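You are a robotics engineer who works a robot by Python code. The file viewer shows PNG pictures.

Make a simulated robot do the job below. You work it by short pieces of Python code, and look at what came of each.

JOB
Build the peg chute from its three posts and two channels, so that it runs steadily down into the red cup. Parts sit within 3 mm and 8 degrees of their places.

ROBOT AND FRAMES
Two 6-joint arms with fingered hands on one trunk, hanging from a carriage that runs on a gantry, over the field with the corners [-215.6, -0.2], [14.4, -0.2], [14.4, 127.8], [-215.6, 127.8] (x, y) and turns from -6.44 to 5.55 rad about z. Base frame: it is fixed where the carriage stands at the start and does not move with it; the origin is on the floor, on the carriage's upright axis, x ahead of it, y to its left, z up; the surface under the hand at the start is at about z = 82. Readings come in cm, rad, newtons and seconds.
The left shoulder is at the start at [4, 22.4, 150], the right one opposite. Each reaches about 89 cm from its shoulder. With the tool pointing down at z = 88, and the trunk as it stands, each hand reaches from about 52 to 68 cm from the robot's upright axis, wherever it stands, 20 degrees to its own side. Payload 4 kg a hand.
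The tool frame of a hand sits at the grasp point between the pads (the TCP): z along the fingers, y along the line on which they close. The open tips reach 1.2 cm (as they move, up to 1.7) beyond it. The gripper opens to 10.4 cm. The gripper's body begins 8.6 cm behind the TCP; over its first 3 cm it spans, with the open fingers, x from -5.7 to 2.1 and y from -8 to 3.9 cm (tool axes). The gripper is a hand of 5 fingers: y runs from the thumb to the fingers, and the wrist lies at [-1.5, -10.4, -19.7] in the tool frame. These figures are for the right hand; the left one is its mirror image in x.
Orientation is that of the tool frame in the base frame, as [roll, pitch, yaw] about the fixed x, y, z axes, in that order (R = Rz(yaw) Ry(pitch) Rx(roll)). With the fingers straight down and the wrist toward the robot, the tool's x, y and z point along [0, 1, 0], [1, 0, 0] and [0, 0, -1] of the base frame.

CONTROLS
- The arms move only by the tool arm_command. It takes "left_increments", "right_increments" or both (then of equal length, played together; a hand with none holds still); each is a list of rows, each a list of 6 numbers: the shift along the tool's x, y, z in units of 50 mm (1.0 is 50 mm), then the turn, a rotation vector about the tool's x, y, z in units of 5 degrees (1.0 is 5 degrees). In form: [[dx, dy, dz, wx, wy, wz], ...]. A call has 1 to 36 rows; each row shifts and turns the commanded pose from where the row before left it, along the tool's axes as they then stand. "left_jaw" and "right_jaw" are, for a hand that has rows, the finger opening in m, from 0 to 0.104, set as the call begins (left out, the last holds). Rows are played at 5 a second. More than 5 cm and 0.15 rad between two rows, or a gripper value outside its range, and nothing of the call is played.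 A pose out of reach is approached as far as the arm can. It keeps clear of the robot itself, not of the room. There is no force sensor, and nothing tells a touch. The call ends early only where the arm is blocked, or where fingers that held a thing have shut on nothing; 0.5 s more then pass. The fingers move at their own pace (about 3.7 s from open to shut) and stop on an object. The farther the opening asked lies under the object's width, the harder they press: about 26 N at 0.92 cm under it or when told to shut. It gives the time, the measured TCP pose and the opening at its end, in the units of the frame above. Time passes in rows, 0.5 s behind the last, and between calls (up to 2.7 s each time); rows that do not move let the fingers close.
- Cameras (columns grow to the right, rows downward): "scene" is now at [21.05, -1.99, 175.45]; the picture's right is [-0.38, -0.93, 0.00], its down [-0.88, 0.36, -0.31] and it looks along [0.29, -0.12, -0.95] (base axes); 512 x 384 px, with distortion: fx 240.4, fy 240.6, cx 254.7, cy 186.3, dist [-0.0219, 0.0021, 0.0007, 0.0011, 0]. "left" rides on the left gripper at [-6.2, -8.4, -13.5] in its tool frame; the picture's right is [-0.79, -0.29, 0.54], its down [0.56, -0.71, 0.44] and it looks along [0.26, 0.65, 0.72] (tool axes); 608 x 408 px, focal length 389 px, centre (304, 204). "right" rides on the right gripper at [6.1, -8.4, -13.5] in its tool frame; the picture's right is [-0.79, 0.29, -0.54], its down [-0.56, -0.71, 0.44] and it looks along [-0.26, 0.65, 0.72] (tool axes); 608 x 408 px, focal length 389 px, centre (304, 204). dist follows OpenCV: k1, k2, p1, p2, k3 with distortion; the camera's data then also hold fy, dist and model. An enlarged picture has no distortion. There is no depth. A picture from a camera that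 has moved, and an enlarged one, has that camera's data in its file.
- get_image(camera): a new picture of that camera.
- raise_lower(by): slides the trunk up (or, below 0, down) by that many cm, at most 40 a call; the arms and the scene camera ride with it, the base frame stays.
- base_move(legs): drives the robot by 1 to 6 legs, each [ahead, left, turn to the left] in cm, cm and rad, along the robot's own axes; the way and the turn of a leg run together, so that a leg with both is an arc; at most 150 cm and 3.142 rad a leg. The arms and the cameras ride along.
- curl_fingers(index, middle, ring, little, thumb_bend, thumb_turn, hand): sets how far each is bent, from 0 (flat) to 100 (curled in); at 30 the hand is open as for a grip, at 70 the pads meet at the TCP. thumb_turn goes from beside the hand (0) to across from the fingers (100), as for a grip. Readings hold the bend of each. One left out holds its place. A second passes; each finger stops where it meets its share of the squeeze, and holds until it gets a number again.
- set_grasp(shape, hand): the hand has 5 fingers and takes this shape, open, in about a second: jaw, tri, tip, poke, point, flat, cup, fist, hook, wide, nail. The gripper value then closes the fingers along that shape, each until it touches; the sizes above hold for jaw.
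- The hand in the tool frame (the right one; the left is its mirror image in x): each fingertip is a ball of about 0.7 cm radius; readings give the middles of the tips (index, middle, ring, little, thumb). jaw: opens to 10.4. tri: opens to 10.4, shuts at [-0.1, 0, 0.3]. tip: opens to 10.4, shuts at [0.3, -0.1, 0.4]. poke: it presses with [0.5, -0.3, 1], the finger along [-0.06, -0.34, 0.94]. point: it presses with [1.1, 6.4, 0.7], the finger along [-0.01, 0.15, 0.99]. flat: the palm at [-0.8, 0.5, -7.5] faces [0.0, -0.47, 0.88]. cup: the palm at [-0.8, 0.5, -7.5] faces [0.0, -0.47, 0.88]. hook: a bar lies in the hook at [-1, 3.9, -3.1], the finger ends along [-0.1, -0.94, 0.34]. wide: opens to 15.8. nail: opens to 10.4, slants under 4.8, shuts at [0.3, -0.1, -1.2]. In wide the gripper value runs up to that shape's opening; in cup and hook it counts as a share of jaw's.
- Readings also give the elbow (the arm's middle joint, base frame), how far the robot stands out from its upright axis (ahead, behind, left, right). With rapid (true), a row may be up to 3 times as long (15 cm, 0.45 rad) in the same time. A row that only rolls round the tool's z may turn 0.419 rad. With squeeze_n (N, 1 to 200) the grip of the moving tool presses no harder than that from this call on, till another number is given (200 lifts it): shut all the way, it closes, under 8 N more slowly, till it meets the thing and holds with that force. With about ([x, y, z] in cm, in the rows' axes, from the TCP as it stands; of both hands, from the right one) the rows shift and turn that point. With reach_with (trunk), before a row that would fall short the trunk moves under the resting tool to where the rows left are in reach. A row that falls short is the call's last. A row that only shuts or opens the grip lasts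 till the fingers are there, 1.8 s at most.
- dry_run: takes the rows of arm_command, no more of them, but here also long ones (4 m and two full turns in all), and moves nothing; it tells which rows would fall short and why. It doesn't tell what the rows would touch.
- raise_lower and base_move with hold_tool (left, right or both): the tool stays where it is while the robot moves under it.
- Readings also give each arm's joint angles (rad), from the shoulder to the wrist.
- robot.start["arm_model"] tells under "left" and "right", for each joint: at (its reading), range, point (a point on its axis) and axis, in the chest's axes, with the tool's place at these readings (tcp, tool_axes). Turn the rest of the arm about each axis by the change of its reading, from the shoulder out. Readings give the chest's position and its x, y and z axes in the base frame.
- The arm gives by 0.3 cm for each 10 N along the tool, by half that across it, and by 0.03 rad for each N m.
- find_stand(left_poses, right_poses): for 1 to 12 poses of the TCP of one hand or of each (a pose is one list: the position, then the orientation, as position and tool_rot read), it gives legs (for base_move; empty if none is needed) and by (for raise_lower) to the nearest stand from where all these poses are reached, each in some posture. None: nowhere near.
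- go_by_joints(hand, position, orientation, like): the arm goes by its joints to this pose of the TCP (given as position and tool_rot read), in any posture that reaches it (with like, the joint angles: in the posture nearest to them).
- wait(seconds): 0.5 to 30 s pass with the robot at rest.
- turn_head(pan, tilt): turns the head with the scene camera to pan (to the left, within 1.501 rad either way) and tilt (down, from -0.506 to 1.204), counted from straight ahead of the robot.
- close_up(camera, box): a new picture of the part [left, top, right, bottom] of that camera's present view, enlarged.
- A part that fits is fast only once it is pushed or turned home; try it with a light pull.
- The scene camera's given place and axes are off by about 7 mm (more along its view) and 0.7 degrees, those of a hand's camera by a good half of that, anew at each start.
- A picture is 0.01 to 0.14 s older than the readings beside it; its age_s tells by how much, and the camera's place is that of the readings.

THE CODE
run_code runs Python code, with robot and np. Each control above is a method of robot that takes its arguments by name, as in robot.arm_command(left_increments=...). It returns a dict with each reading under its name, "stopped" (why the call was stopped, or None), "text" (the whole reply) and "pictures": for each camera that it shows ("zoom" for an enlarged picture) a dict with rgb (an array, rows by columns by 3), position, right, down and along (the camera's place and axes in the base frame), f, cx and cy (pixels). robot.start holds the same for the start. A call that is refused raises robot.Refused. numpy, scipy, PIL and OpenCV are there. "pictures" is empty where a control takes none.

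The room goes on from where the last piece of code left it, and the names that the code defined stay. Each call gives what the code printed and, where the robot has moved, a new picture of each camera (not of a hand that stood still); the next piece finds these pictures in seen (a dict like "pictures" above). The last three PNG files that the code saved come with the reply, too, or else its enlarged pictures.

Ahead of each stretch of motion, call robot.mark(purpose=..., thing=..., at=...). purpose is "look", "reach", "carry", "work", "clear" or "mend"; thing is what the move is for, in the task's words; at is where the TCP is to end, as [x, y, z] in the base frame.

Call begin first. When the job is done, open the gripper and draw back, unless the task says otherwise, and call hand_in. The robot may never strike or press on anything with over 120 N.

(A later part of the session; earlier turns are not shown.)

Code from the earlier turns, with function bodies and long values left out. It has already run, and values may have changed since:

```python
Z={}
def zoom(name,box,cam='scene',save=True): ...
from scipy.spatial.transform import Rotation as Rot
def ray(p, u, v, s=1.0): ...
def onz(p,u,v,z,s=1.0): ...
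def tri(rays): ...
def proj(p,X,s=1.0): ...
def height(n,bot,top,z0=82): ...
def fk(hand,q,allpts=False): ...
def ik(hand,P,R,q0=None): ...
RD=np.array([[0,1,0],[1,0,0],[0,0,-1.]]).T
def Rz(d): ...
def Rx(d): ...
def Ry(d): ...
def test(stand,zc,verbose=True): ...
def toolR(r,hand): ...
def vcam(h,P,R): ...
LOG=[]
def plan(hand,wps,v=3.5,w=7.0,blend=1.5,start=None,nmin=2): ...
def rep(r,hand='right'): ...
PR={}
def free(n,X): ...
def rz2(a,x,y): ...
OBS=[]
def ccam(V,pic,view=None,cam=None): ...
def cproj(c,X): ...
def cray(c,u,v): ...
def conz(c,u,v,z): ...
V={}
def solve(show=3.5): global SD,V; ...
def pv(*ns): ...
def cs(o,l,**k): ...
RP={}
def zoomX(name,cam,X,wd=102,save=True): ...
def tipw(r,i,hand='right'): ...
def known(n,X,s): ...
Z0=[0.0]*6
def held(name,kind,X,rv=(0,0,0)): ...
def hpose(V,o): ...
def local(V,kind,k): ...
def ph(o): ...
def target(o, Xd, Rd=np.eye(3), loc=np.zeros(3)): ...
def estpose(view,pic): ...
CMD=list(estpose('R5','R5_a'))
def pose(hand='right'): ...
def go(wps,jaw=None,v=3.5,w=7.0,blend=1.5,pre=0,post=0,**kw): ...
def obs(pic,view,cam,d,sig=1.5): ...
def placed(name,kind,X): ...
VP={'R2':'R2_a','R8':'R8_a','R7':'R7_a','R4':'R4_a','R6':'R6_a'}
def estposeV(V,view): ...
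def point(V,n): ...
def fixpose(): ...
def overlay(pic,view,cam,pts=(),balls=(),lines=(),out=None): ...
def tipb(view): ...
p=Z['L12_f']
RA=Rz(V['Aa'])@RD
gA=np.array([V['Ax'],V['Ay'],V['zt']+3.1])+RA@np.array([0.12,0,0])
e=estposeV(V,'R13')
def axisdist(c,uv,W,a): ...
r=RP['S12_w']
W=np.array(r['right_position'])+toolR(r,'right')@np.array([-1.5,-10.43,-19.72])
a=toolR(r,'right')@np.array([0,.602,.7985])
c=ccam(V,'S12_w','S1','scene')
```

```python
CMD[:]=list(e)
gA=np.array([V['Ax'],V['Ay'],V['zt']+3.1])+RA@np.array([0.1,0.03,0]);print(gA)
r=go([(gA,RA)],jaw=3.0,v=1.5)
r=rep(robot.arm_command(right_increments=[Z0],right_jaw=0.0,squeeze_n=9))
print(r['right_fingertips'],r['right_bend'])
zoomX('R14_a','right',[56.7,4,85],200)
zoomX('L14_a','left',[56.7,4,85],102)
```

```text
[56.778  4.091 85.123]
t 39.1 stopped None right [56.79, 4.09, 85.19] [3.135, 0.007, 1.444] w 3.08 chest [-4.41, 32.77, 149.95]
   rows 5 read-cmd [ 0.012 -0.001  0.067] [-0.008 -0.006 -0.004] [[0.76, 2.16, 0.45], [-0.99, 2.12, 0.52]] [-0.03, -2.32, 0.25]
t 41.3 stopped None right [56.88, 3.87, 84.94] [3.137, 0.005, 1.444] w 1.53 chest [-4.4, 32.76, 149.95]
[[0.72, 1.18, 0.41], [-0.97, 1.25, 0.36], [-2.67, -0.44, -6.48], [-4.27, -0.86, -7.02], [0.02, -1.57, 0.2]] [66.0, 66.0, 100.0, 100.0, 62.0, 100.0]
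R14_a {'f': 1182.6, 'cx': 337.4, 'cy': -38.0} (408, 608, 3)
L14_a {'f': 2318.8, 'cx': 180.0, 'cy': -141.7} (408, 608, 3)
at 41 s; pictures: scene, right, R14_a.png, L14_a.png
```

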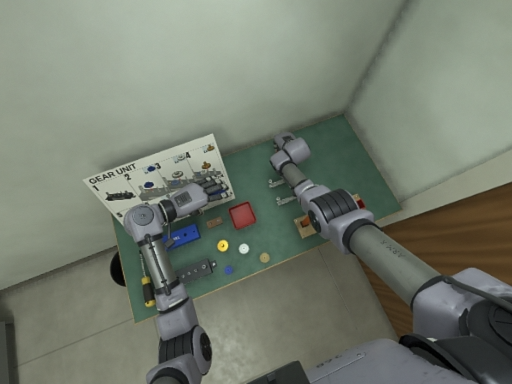

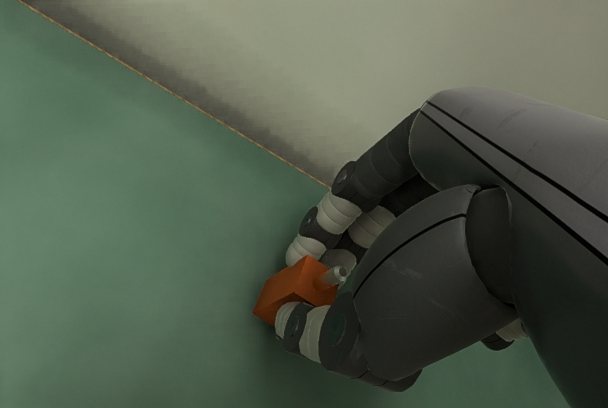

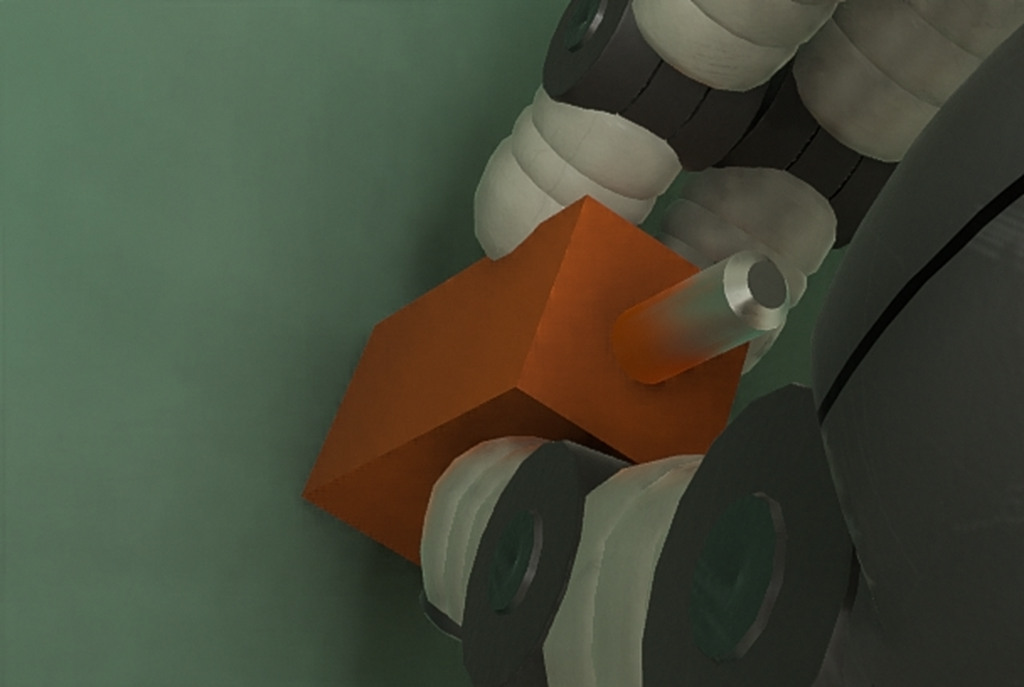

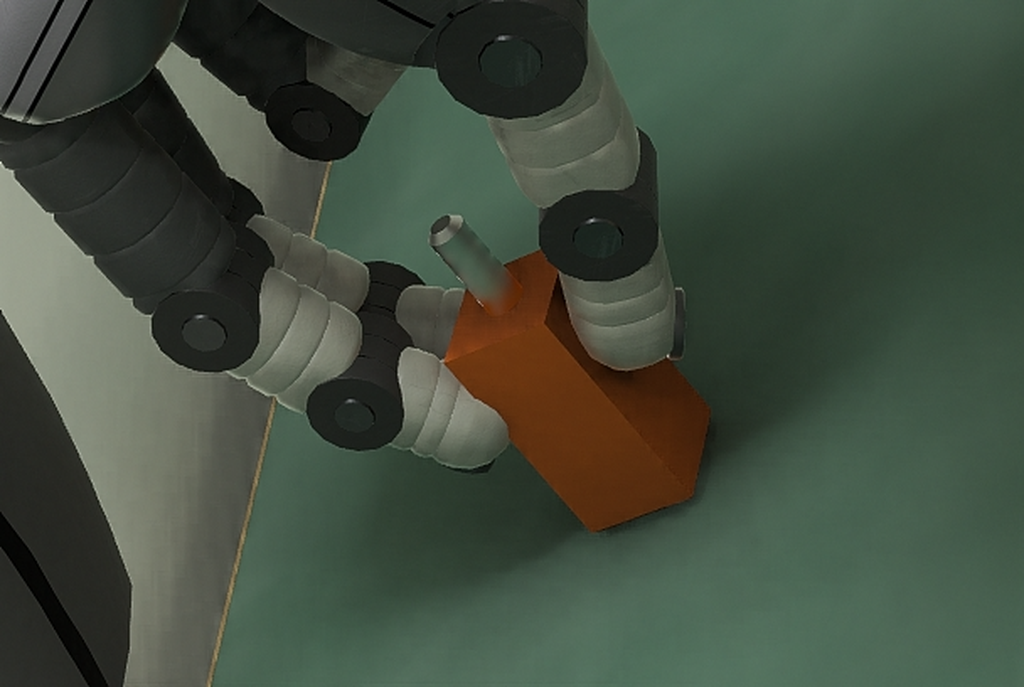

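```python
s3=point(V,'s3.t.c');print(s3)
robot.mark(purpose='carry',thing='short post',at=[25.85,-9.0,86])
r=go([(gA+[-0.5,-0.2,7],RA),([s3[0]+5,s3[1]+1,92.5],RD),([s3[0]+0.05,s3[1]+0.1,90.5],RD),([s3[0]+0.05,s3[1]+0.1,88.1],RD)],v=3.2,blend=1.2)
zoomX('R15_a','right',[25.8,-9.1,86.5],200)
zoomX('L15_a','left',[25.8,-6,88.5],130)
zoomX('S15_a','scene',[25.8,-6,88],44)
```

```text
[25.773 -9.188 84.263]
t 45.0 stopped None right [25.83, -9.05, 88.21] [3.137, 0.005, 1.569] w 1.52 chest [-4.41, 32.77, 149.95]
   rows 16 read-cmd [0.007 0.038 0.11 ] [-0.005 -0.005 -0.002] [[0.72, 1.18, 0.41], [-0.97, 1.25, 0.36]] [0.02, -1.57, 0.2]
R15_a {'f': 1181.8, 'cx': 380.6, 'cy': -68.1} (408, 608, 3)
L15_a {'f': 1819.3, 'cx': -647.3, 'cy': 708.6} (408, 608, 3)
S15_a {'f': 2782.5, 'cx': -687.1, 'cy': -2.5} (384, 512, 3)
at 45 s; pictures: scene, right, R15_a.png, L15_a.png, S15_a.png
```

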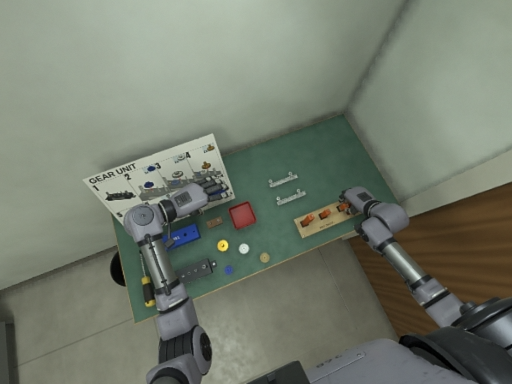

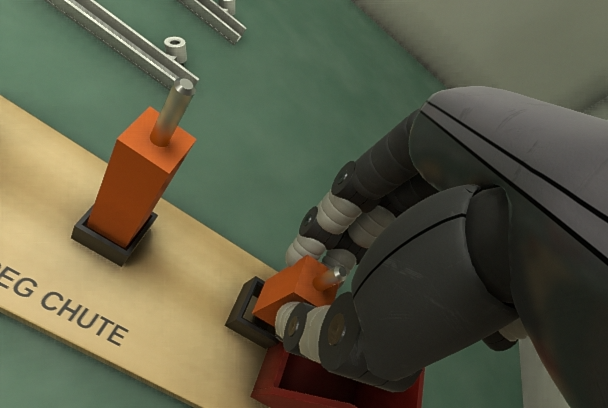

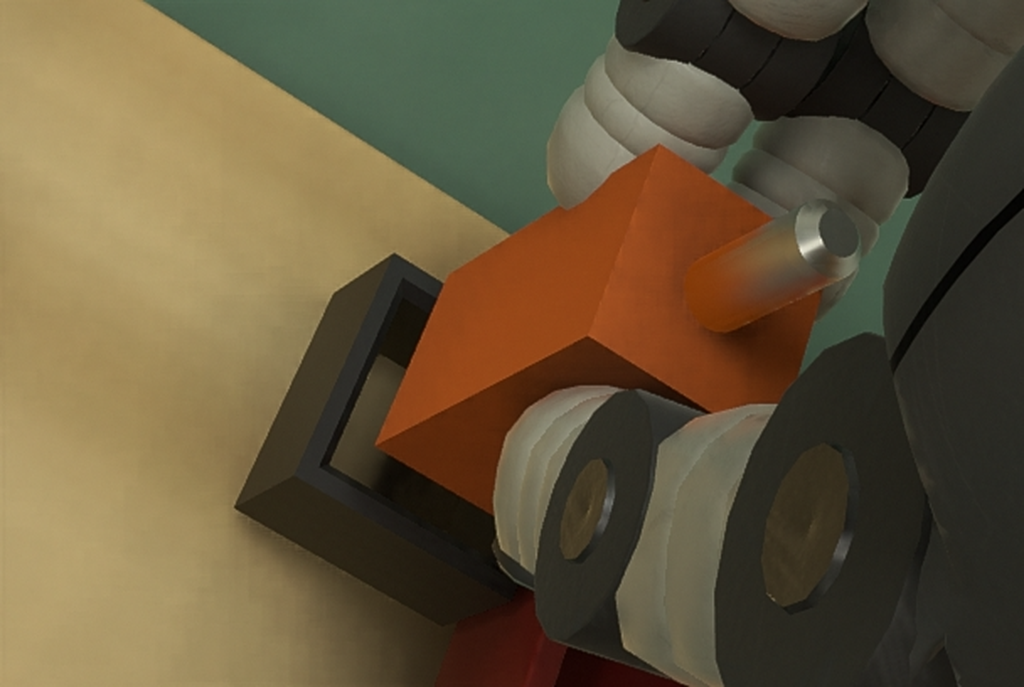

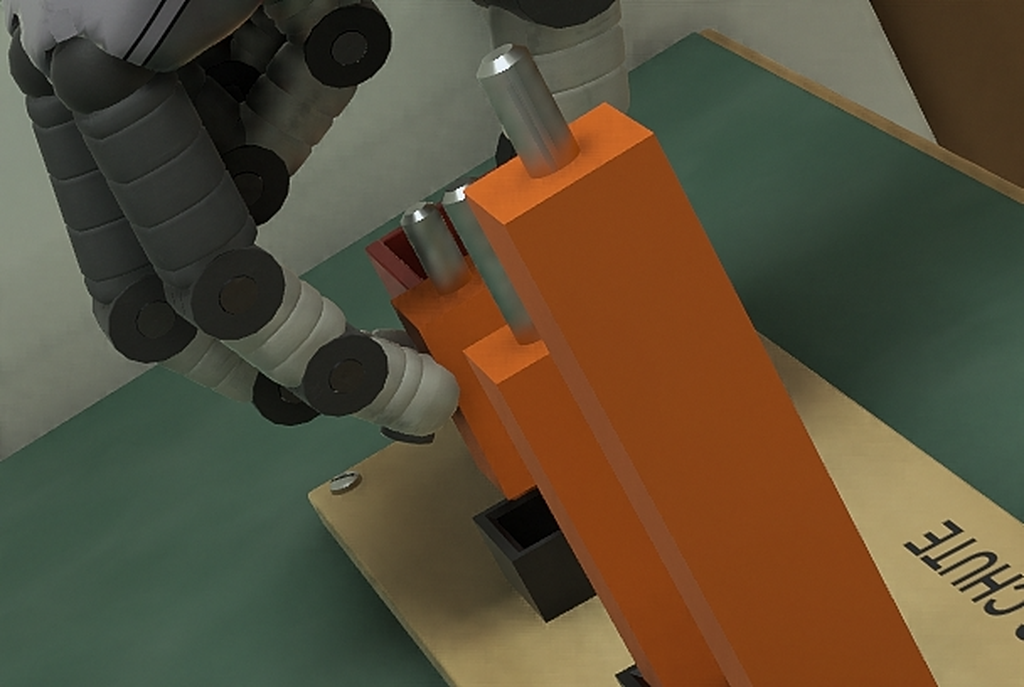

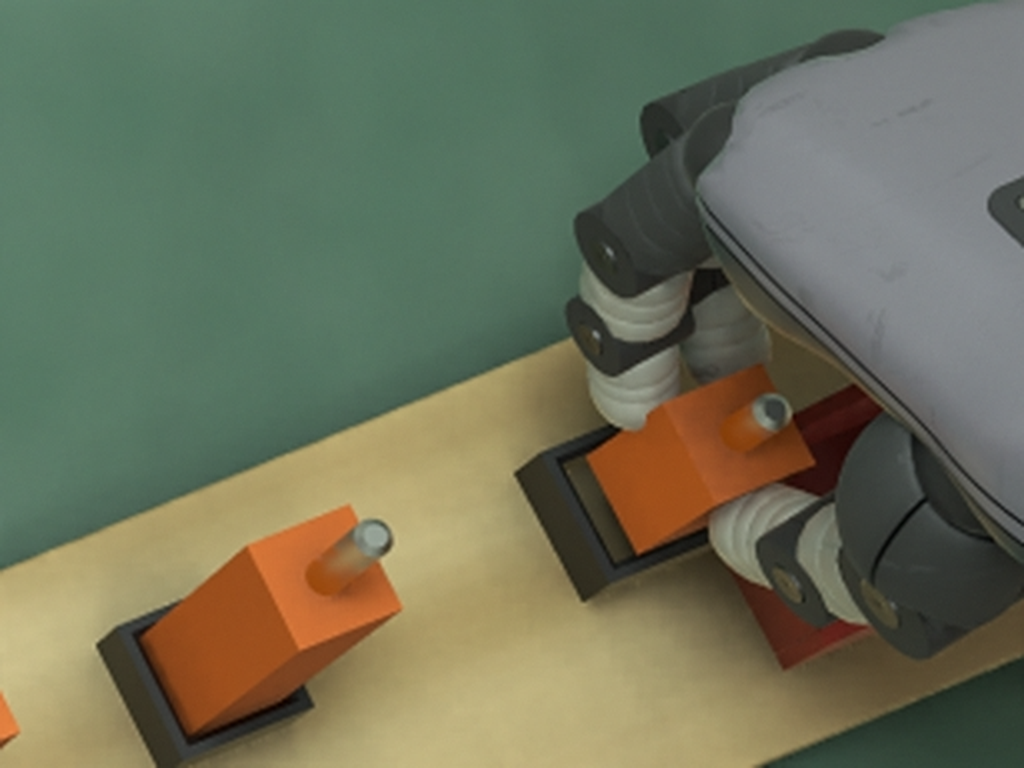

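```python
held('h15','A',[25.8,-9.1,85.1]);VP['R15']='R15_a'
placed('PC','C',list(point(V,'s2.b.c')))
for i in (0,1):PR[f'PB_p{i}']=(point(V,'s1.b.c')[i],0.05)
obs('R15_a','R15','right',{**cs('h15','t',FL=(659,144),NL=(588,336)),**cs('h15','b',FL=(449,274),NL=(375,445)),'h15.pin':(839,233),**cs('s3','t',FL=(395,252),NL=(296,475)),**cs('s3','b',NL=(234,507),NR=(443,626),FL=(333,294))})
obs('L15_a','L1','left',{**cs('h15','t',FL=(415,328),FR=(391,301)),**cs('h15','b',FL=(510,500)),'h15.pin':(416,207),**cs('s3','t',FR=(472,517),FL=(513,563)),**cs('s3','b',FL=(547,622)),**cs('PC','t',FL=(496,384),FR=(463,351)),**cs('PB','t',FL=(505,225),NL=(655,134),NR=(607,102),FR=(464,191))})
obs('S15_a','S1','scene',{**cs('h15','t',FL=(664,404),FR=(761,363),NR=(815,464),NL=(717,505)),**cs('h15','b',FL=(586,456),NL=(636,556)),**cs('s3','b',FL=(514,474),NL=(583,602)),**cs('PC','t',FL=(247,547),FR=(350,505),NR=(402,608),NL=(300,651)),'PC.pin':(375,537)},3)
fixpose();solve();ph('h15');ph('PC');print(point(V,'s3.t.c'),point(V,'s3.t.c')-hpose(V,'h15')[0]);e=estposeV(V,'R15');print(e[0],CMD[0],Rot.from_matrix(e[1]@CMD[1].T).as_rotvec())
zoom('R15_w',[0,20,380,275],'right')
```

```text
rms 0.7544821384289747
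  out S1_a s1.t.FL [-6.307 -0.45 ]
h15 pos [25.654 -9.142 85.244] rot [-0.506 -1.087  0.044] ± [0.226 0.197 0.393]
PC pos [25.782 -1.209 82.992] rot [ 0.076  0.187 -0.41 ] ± [0.452 0.452 0.693]
[25.766 -9.194 84.269] [ 0.112 -0.052 -0.975]
[25.845 -9.046 88.2  ] [25.823 -9.088 88.1  ] [-0.004 -0.004 -0.002]
R15_w {'f': 622.4, 'cx': 486.4, 'cy': 294.4} (408, 608, 3)
at 45 s; pictures: R15_w.png
```

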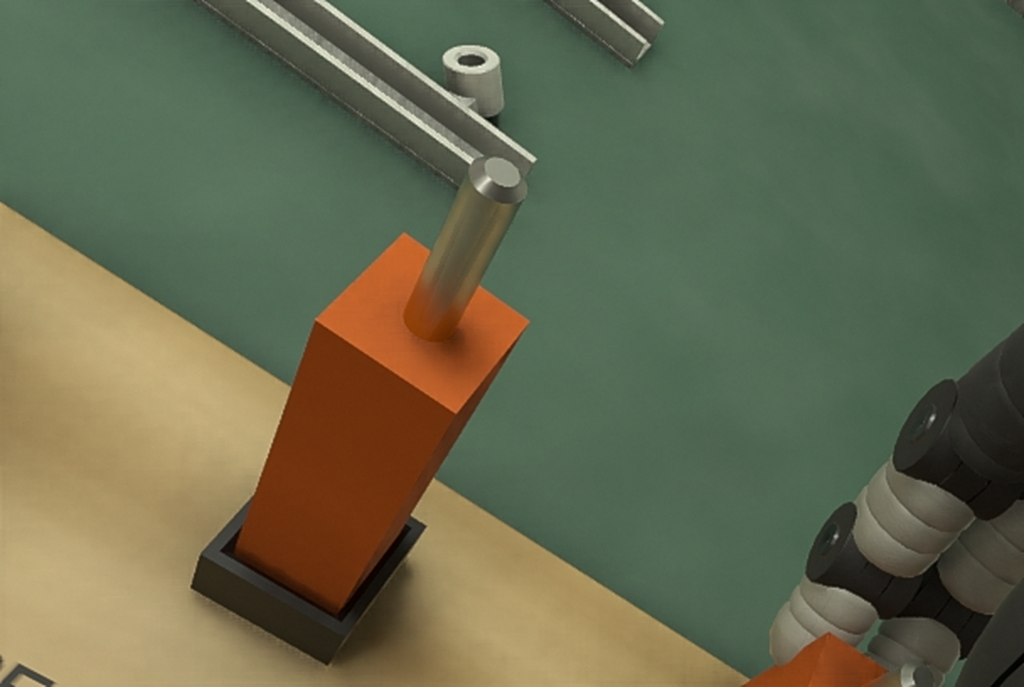

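```python
obs('R15_w','R15','right',{**cs('PC','t',FL=(404,232),FR=(529,322),NR=(454,415),NL=(315,320)),'PC.pin':(501,172),**cs('s2','t',FR=(427,526),NR=(341,644),NL=(200,555)),**cs('s2','b',NL=(190,587),NR=(328,665)),'N.e2':(471,58),**cs('N','t',FR=(537,159)),**cs('F','t',FR=(664,21))})
solve();ph('h15');ph('PC');CMD[:]=list(estposeV(V,'R15'))
s3=point(V,'s3.t.c');print(s3,CMD[0])
r=go([target('h15',s3+[0,0,0.2])],v=0.6,w=2.5)
zoomX('R16_a','right',[25.8,-9.1,86],200)
zoomX('L16_a','left',[25.8,-6,88.5],130)
zoomX('S16_a','scene',[25.8,-6,88],44)
```

```text
rms 0.7645453895081654
  out S1_a s1.t.FL [-6.321 -0.421]
  out R2_tips tip.R2.1 [ -2.644 -34.934]
  out R15_w s2.t.NR [ 3.553 -5.913]
h15 pos [25.649 -9.128 85.252] rot [-0.446 -1.017 -0.001] ± [0.193 0.184 0.377]
PC pos [25.791 -1.216 82.971] rot [ 0.092  0.029 -0.666] ± [0.276 0.341 0.383]
[25.76  -9.181 84.27 ] [25.848 -9.039 88.203]
t 46.1 stopped None right [26.06, -9.37, 87.36] [-3.13, -0.003, 1.571] w 1.52 chest [-4.42, 32.77, 149.95]
   rows 4 read-cmd [ 0.048 -0.255 -0.058] [-0.002 -0.004  0.002] [[0.72, 1.18, 0.41], [-0.92, 1.18, 0.28]] [0.02, -1.57, 0.2]
R16_a {'f': 1181.8, 'cx': 381.5, 'cy': -62.0} (408, 608, 3)
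L16_a {'f': 1819.3, 'cx': -647.3, 'cy': 708.2} (408, 608, 3)
S16_a {'f': 2782.5, 'cx': -687.1, 'cy': -2.5} (384, 512, 3)
at 46 s; pictures: scene, right, R16_a.png, L16_a.png, S16_a.png
```

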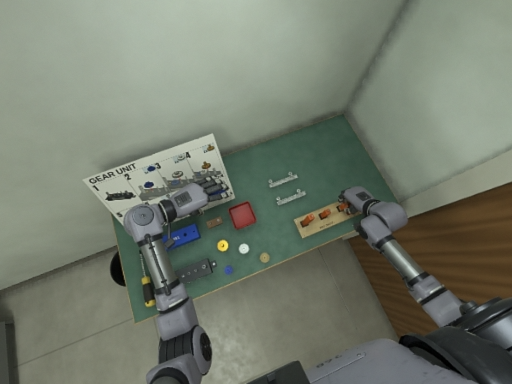

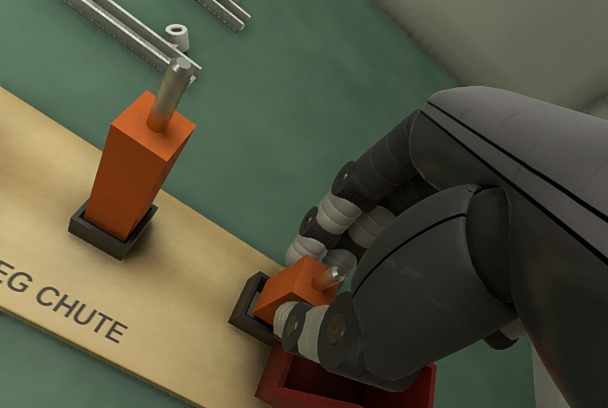

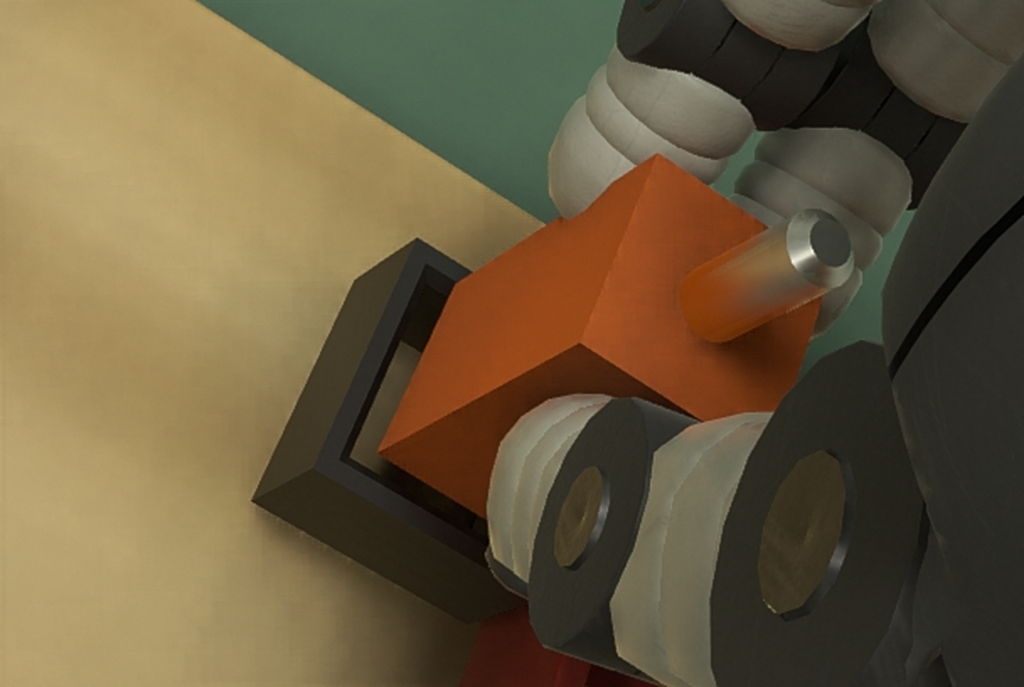

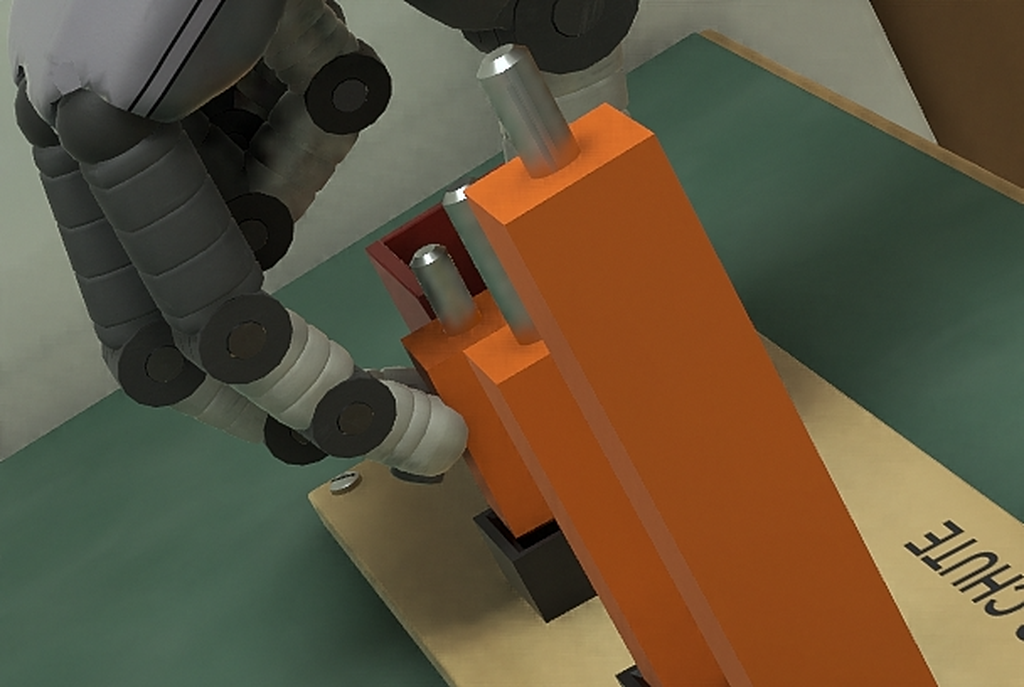

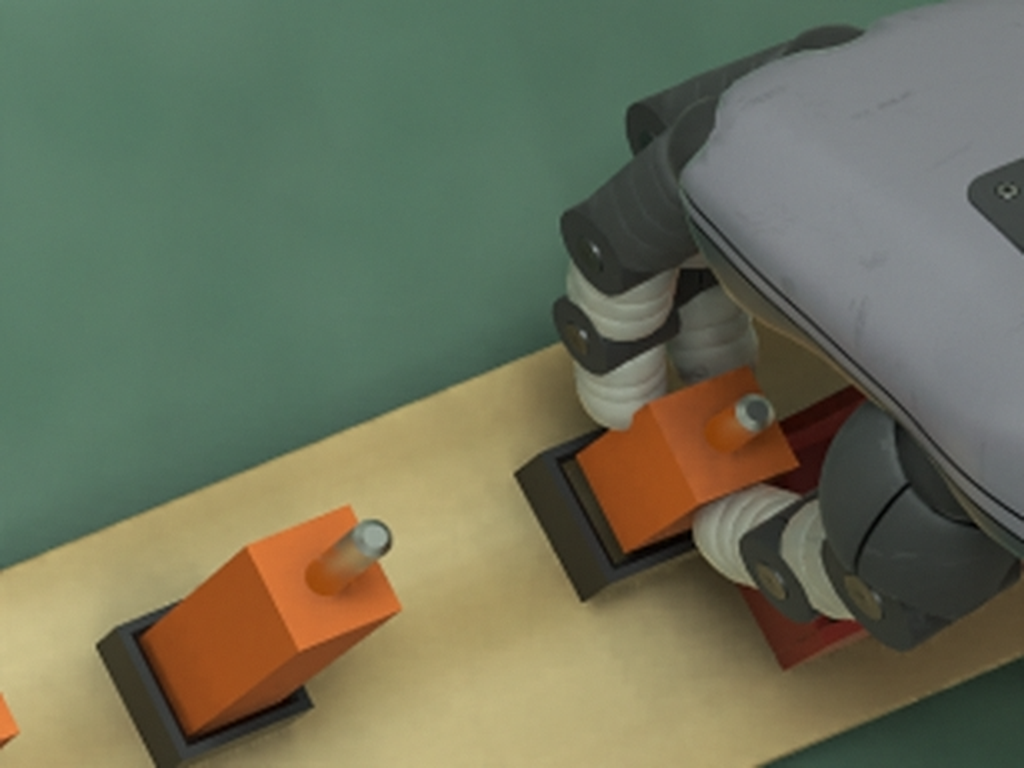

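```python
OBS[:]=[o for o in OBS if (o[0],o[1]) not in(('S1_a','s1.t.FL'),('R15_w','s2.t.NR'))]
held('h16','A',[25.8,-9.3,84.5]);VP['R16']='R16_a'
obs('R16_a','R16','right',{**cs('h16','t',FL=(657,153),NL=(580,344)),**cs('h16','b',FL=(456,283),NL=(378,452)),'h16.pin':(830,242),**cs('s3','t',FL=(417,237),NL=(314,468)),**cs('s3','b',NL=(251,500),NR=(468,624),FL=(355,280))})
obs('L16_a','L1','left',{**cs('h16','t',FL=(427,368),FR=(401,341)),**cs('h16','b',FL=(517,539)),'h16.pin':(427,248)})
obs('S16_a','S1','scene',{**cs('h16','t',FL=(649,406),FR=(748,365),NR=(799,467),NL=(700,506)),**cs('h16','b',FL=(576,455),NL=(624,554))},3)
fixpose();solve();ph('h16');print(point(V,'s3.t.c'),point(V,'s3.t.c')-hpose(V,'h16')[0]);e=estposeV(V,'R16');print(e[0],CMD[0],Rot.from_matrix(e[1]@CMD[1].T).as_rotvec())
for r in LOG[2:]:
    P,R=fk('right',r['right_joint angles']);A=np.array(r['chest axes']).T
    print(r['clock'],r['right_joint angles'],np.array(r['right_position'])-(A@P+r['chest position']))
```

```text
rms 0.7279742178455085
h16 pos [25.8   -9.329 84.417] rot [-1.236 -1.132 -0.826] ± [0.223 0.193 0.384]
[25.76  -9.184 84.271] [-0.04   0.144 -0.147]
[26.094 -9.349 87.37 ] [26.012 -9.115 87.418] [-0.001 -0.004  0.002]
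6.4 [0.257, -0.019, 0.0, 2.079, -0.017, -1.689, -0.01] [-0.036 -0.136 -0.037]
8.9 [-0.326, 0.517, 0.0, 1.939, 0.354, -0.934, 0.222] [0.03  0.134 0.057]
10.6 [-0.267, 0.4, 0.0, 1.723, 0.339, -0.799, 0.082] [ 0.003 -0.033 -0.01 ]
12.3 [-0.269, 0.4, 0.0, 1.723, 0.339, -0.799, 0.082] [ 0.108 -0.039  0.055]
15.0 [-0.536, -0.054, 0.0, 2.098, -0.026, -0.916, -0.035] [0.075 0.078 0.109]
16.1 [-0.531, -0.049, 0.0, 2.068, -0.03, -0.888, 0.016] [ 0.035 -0.054  0.023]
17.8 [-0.524, -0.047, 0.0, 2.004, -0.033, -0.829, 0.023] [ 0.124 -0.024 -0.017]
19.3 [-0.524, -0.047, 0.0, 2.002, -0.03, -0.829, 0.019] [-0.04  -0.057  0.12 ]
23.1 [-0.183, 0.672, 0.0, 1.445, 0.421, -0.684, 0.452] [ 0.003 -0.045  0.038]
24.5 [-0.07, 0.562, 0.0, 1.203, 0.429, -0.56, 0.288] [ 0.003 -0.054  0.112]
26.2 [-0.07, 0.562, 0.0, 1.201, 0.428, -0.56, 0.288] [0.055 0.005 0.132]
29.4 [-0.532, 0.26, 0.0, 1.911, 0.157, -0.726, 0.127] [-0.04  -0.077  0.128]
30.8 [-0.534, 0.267, 0.0, 1.897, 0.225, -0.698, 0.002] [ 0.02  -0.098  0.024]
32.4 [-0.511, 0.257, 0.0, 1.836, 0.248, -0.66, -0.04] [ 0.066 -0.012  0.024]
34.1 [-0.51, 0.255, 0.0, 1.829, 0.25, -0.656, -0.042] [0.084 0.01  0.087]
37.6 [0.468, 0.003, 0.0, 0.773, -0.117, -0.602, 0.195] [-0.106 -0.069  0.063]
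39.1 [0.592, 0.007, 0.0, 0.396, -0.218, -0.351, 0.304] [0.003 0.047 0.162]
41.3 [0.607, 0.01, 0.0, 0.365, -0.223, -0.332, 0.311] [-0.093  0.043 -0.105]
45.0 [-0.511, 0.461, 0.0, 1.705, 0.344, -0.534, 0.127] [-0.074  0.09   0.081]
46.1 [-0.483, 0.456, 0.0, 1.672, 0.38, -0.546, 0.089] [-0.093 -0.044  0.023]
at 46 s; pictures: none, as the robot has not moved
```

```python
CMD[:]=list(e)
robot.mark(purpose='work',thing='short post pressed into the right socket',at=[float(x) for x in CMD[0]+[-0.04,0.14,-1.6]])
r=go([(CMD[0]+[-0.04,0.14,-0.05],Rz(0.6)@CMD[1]),(CMD[0]+[-0.04,0.14,-0.4],None)],v=0.3,blend=0)
zoomX('R17_a','right',[25.8,-9.1,85.6],200)
zoomX('S17_a','scene',[25.8,-6,88],44)
```

```text
t 47.2 stopped None right [25.92, -9.16, 87.0] [-3.13, -0.002, 1.578] w 1.52 chest [-4.41, 32.77, 149.95]
   rows 4 read-cmd [-0.134  0.049  0.03 ] [-0.001  0.001 -0.004] [[0.72, 1.18, 0.41], [-0.92, 1.18, 0.28]] [-0.01, -1.65, 0.24]
R17_a {'f': 1181.8, 'cx': 368.4, 'cy': -72.9} (408, 608, 3)
S17_a {'f': 2782.5, 'cx': -687.1, 'cy': -2.5} (384, 512, 3)
at 47 s; pictures: scene, right, R17_a.png, S17_a.png
```

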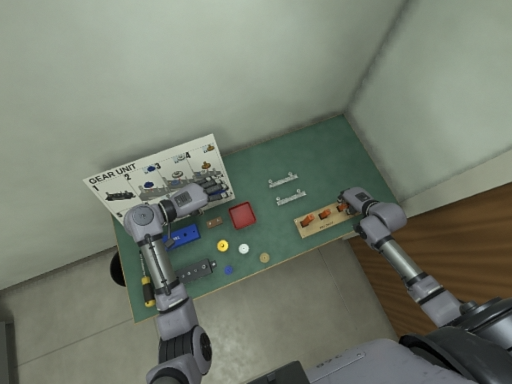

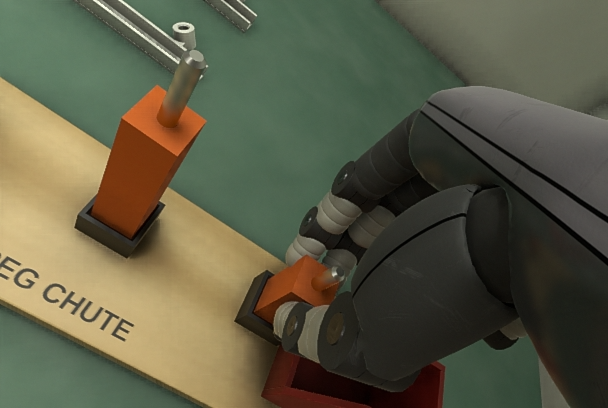

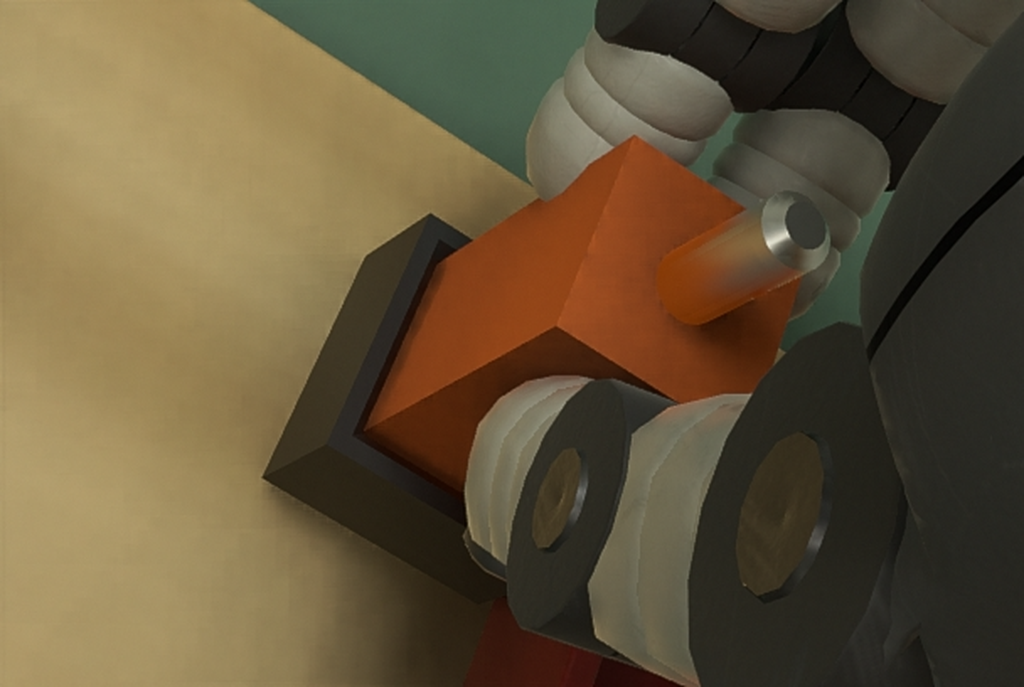

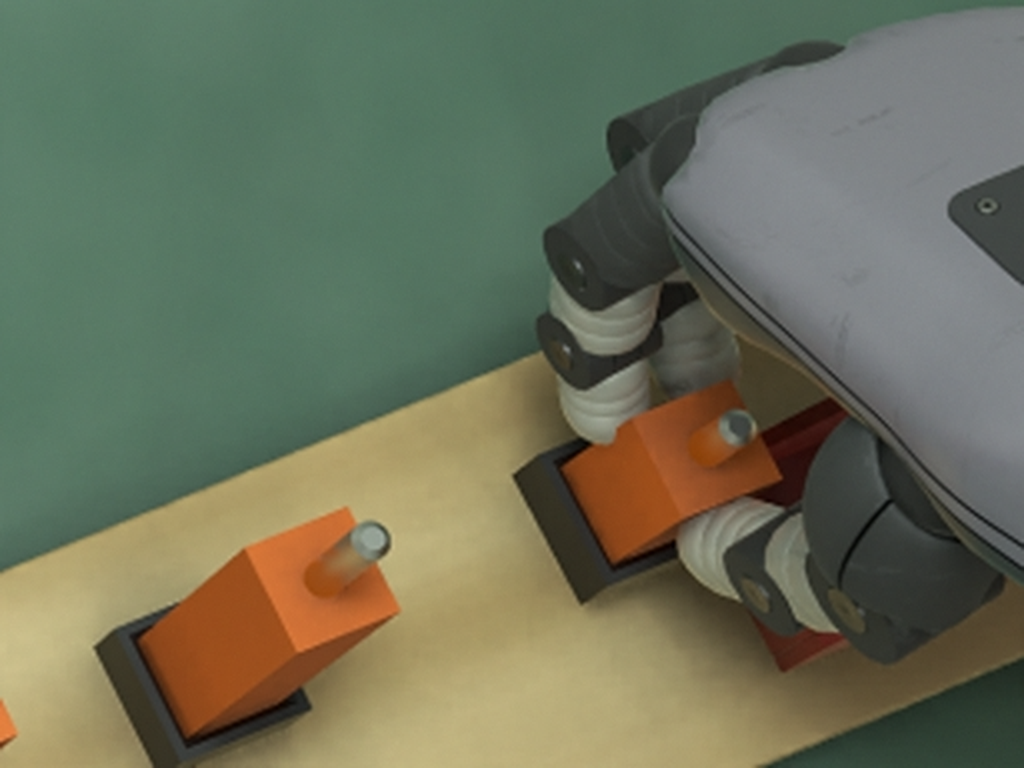

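```python
r=go([(CMD[0]+[0.03,0,-1.2],None)],v=0.5)
zoomX('R18_a','right',[25.8,-9.1,85.3],200)
zoomX('L18_a','left',[25.8,-6,88.5],130)
s3=point(V,'s3.b.c')
overlay('L18_a','L1','left',pts=[s3+[0,0,V['Ah']+V['Ap']],s3+[.9,.9,V['Ah']],s3+[.9,-.9,V['Ah']]],out='L18_a.png')
pv(*[n for n in PR if '_' not in n])
```

```text
t 48.5 stopped None right [26.0, -9.26, 85.91] [-3.132, -0.002, 1.578] w 1.53 chest [-4.41, 32.75, 149.96]
   rows 5 read-cmd [-0.084 -0.051  0.14 ] [-0.001 -0.001 -0.004] [[0.72, 1.18, 0.41], [-0.92, 1.18, 0.28]] [0.02, -1.58, 0.15]
R18_a {'f': 1182.6, 'cx': 343.5, 'cy': -52.9} (408, 608, 3)
L18_a {'f': 1818.0, 'cx': -647.5, 'cy': 707.6} (408, 608, 3)
zt=82.017±0.047, w=1.790±0.004, Ax=56.723±0.050, Ay=3.995±0.056, Aa=-7.052±0.236, Ah=3.712±0.012, Bx=35.201±0.034, By=-7.062±0.041, Ba=-0.193±0.234, Bh=12.935±0.024, Cx=36.630±0.047, Cy=-23.974±0.056, Ca=-21.142±0.292, Ch=7.712±0.017, Ap=1.599±0.012, Bp=1.603±0.011, Cp=2.681±0.015, sx=25.758±0.033, sy=-1.208±0.039, sa=0.014±0.088, sd=7.976±0.012, so=2.435±0.005, sz=84.271±0.044, bz=82.880±0.045, L=12.377±0.021, W=1.470±0.011, H=0.900±0.015, ex=1.748±0.011, e1=5.286±0.016, e2=-3.651±0.014, ez=1.295±0.019, Fx=44.910±0.041, Fy=6.803±0.047, Fa=-0.029±0.107, Nx=36.918±0.036, Ny=6.804±0.042, Na=-0.029±0.112
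at 49 s; pictures: scene, right, R18_a.png, L18_a.png
```

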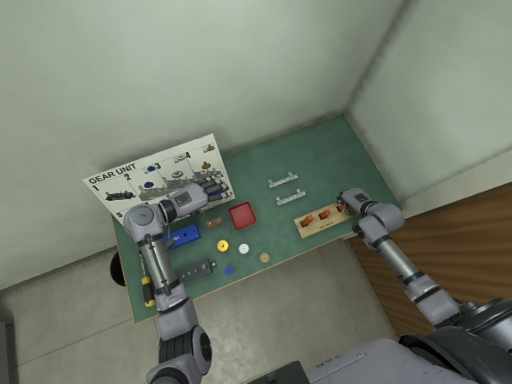

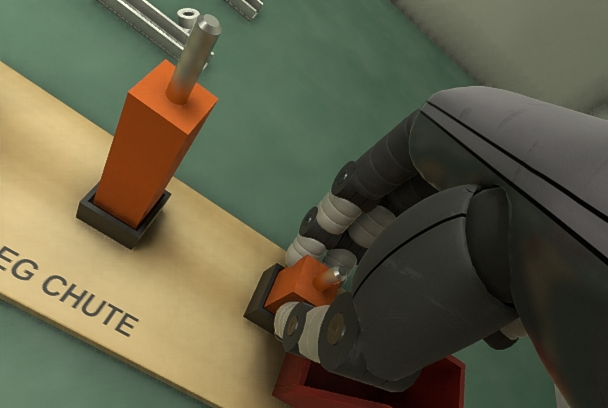

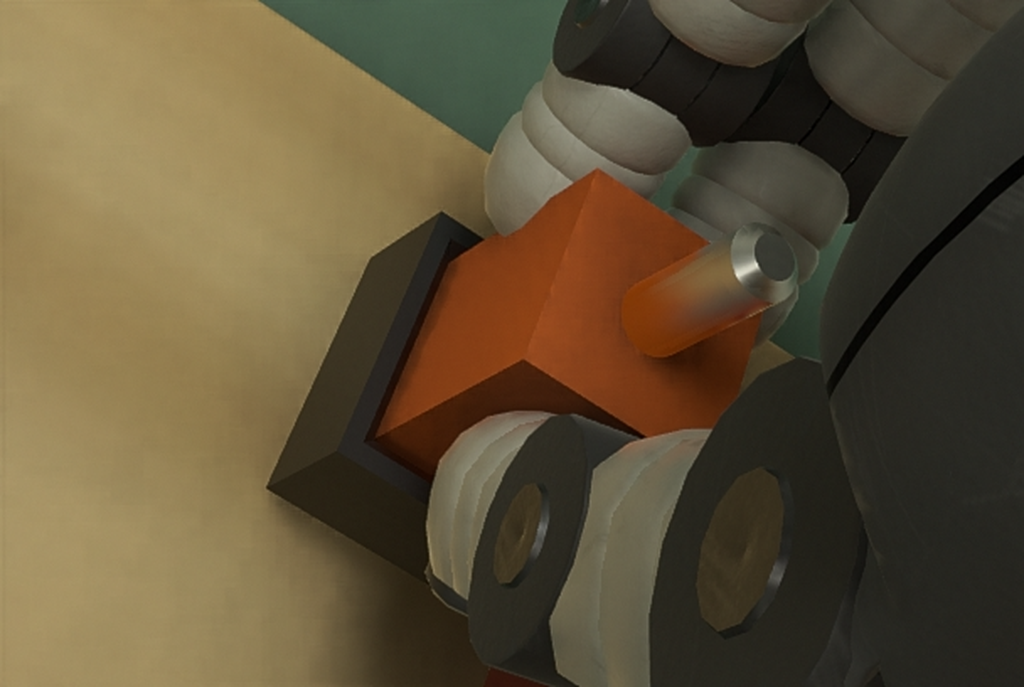

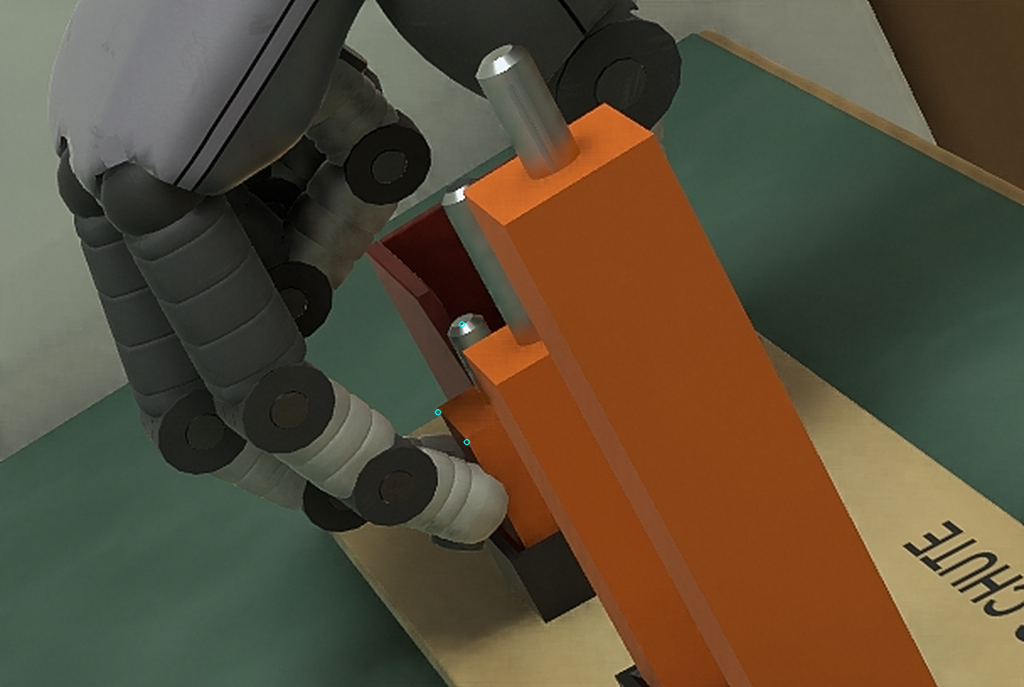

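```python
robot.mark(purpose='clear',thing='short post',at=[26.2,-9.2,92])
r=rep(robot.arm_command(right_increments=[Z0],right_jaw=0.034))
CMD[0]=np.array(r['right_position'])
gF=np.array([V['Fx']+0.05,V['Fy']+0.55,V['zt']+1.2]);print(gF)
robot.mark(purpose='reach',thing='first channel',at=[float(x) for x in gF])
r=go([(CMD[0]+[0,0,6.5],None),([35,-6.5,93.5],RD),(gF+[0,0,7],RD),(gF+[0,0,2],RD)],blend=1.2)
zoomX('R19_a','right',[45.2,7.5,82.8],330)
zoomX('L19_a','left',[45.2,7.5,83.5],125)
zoomX('S19_a','scene',[25.8,-1.5,90],64)
```

```text
t 50.0 stopped None right [26.01, -9.18, 85.66] [-3.13, -0.002, 1.578] w 3.48 chest [-4.41, 32.76, 149.95]
[44.96   7.353 83.217]
t 53.0 stopped None right [44.95, 7.27, 85.04] [-3.137, 0.002, 1.568] w 3.45 chest [-4.41, 32.76, 149.95]
   rows 13 read-cmd [-0.01  -0.083 -0.177] [-0.002  0.005 -0.003] [[0.77, 2.46, 0.41], [-1.03, 2.4, 0.4]] [0.0, -2.53, 0.38]
R19_a {'f': 716.5, 'cx': 358.5, 'cy': 49.5} (408, 608, 3)
L19_a {'f': 1891.7, 'cx': -177.9, 'cy': -19.0} (408, 608, 3)
S19_a {'f': 1913.2, 'cx': -320.0, 'cy': 32.6} (384, 512, 3)
at 53 s; pictures: scene, right, R19_a.png, L19_a.png, S19_a.png
```

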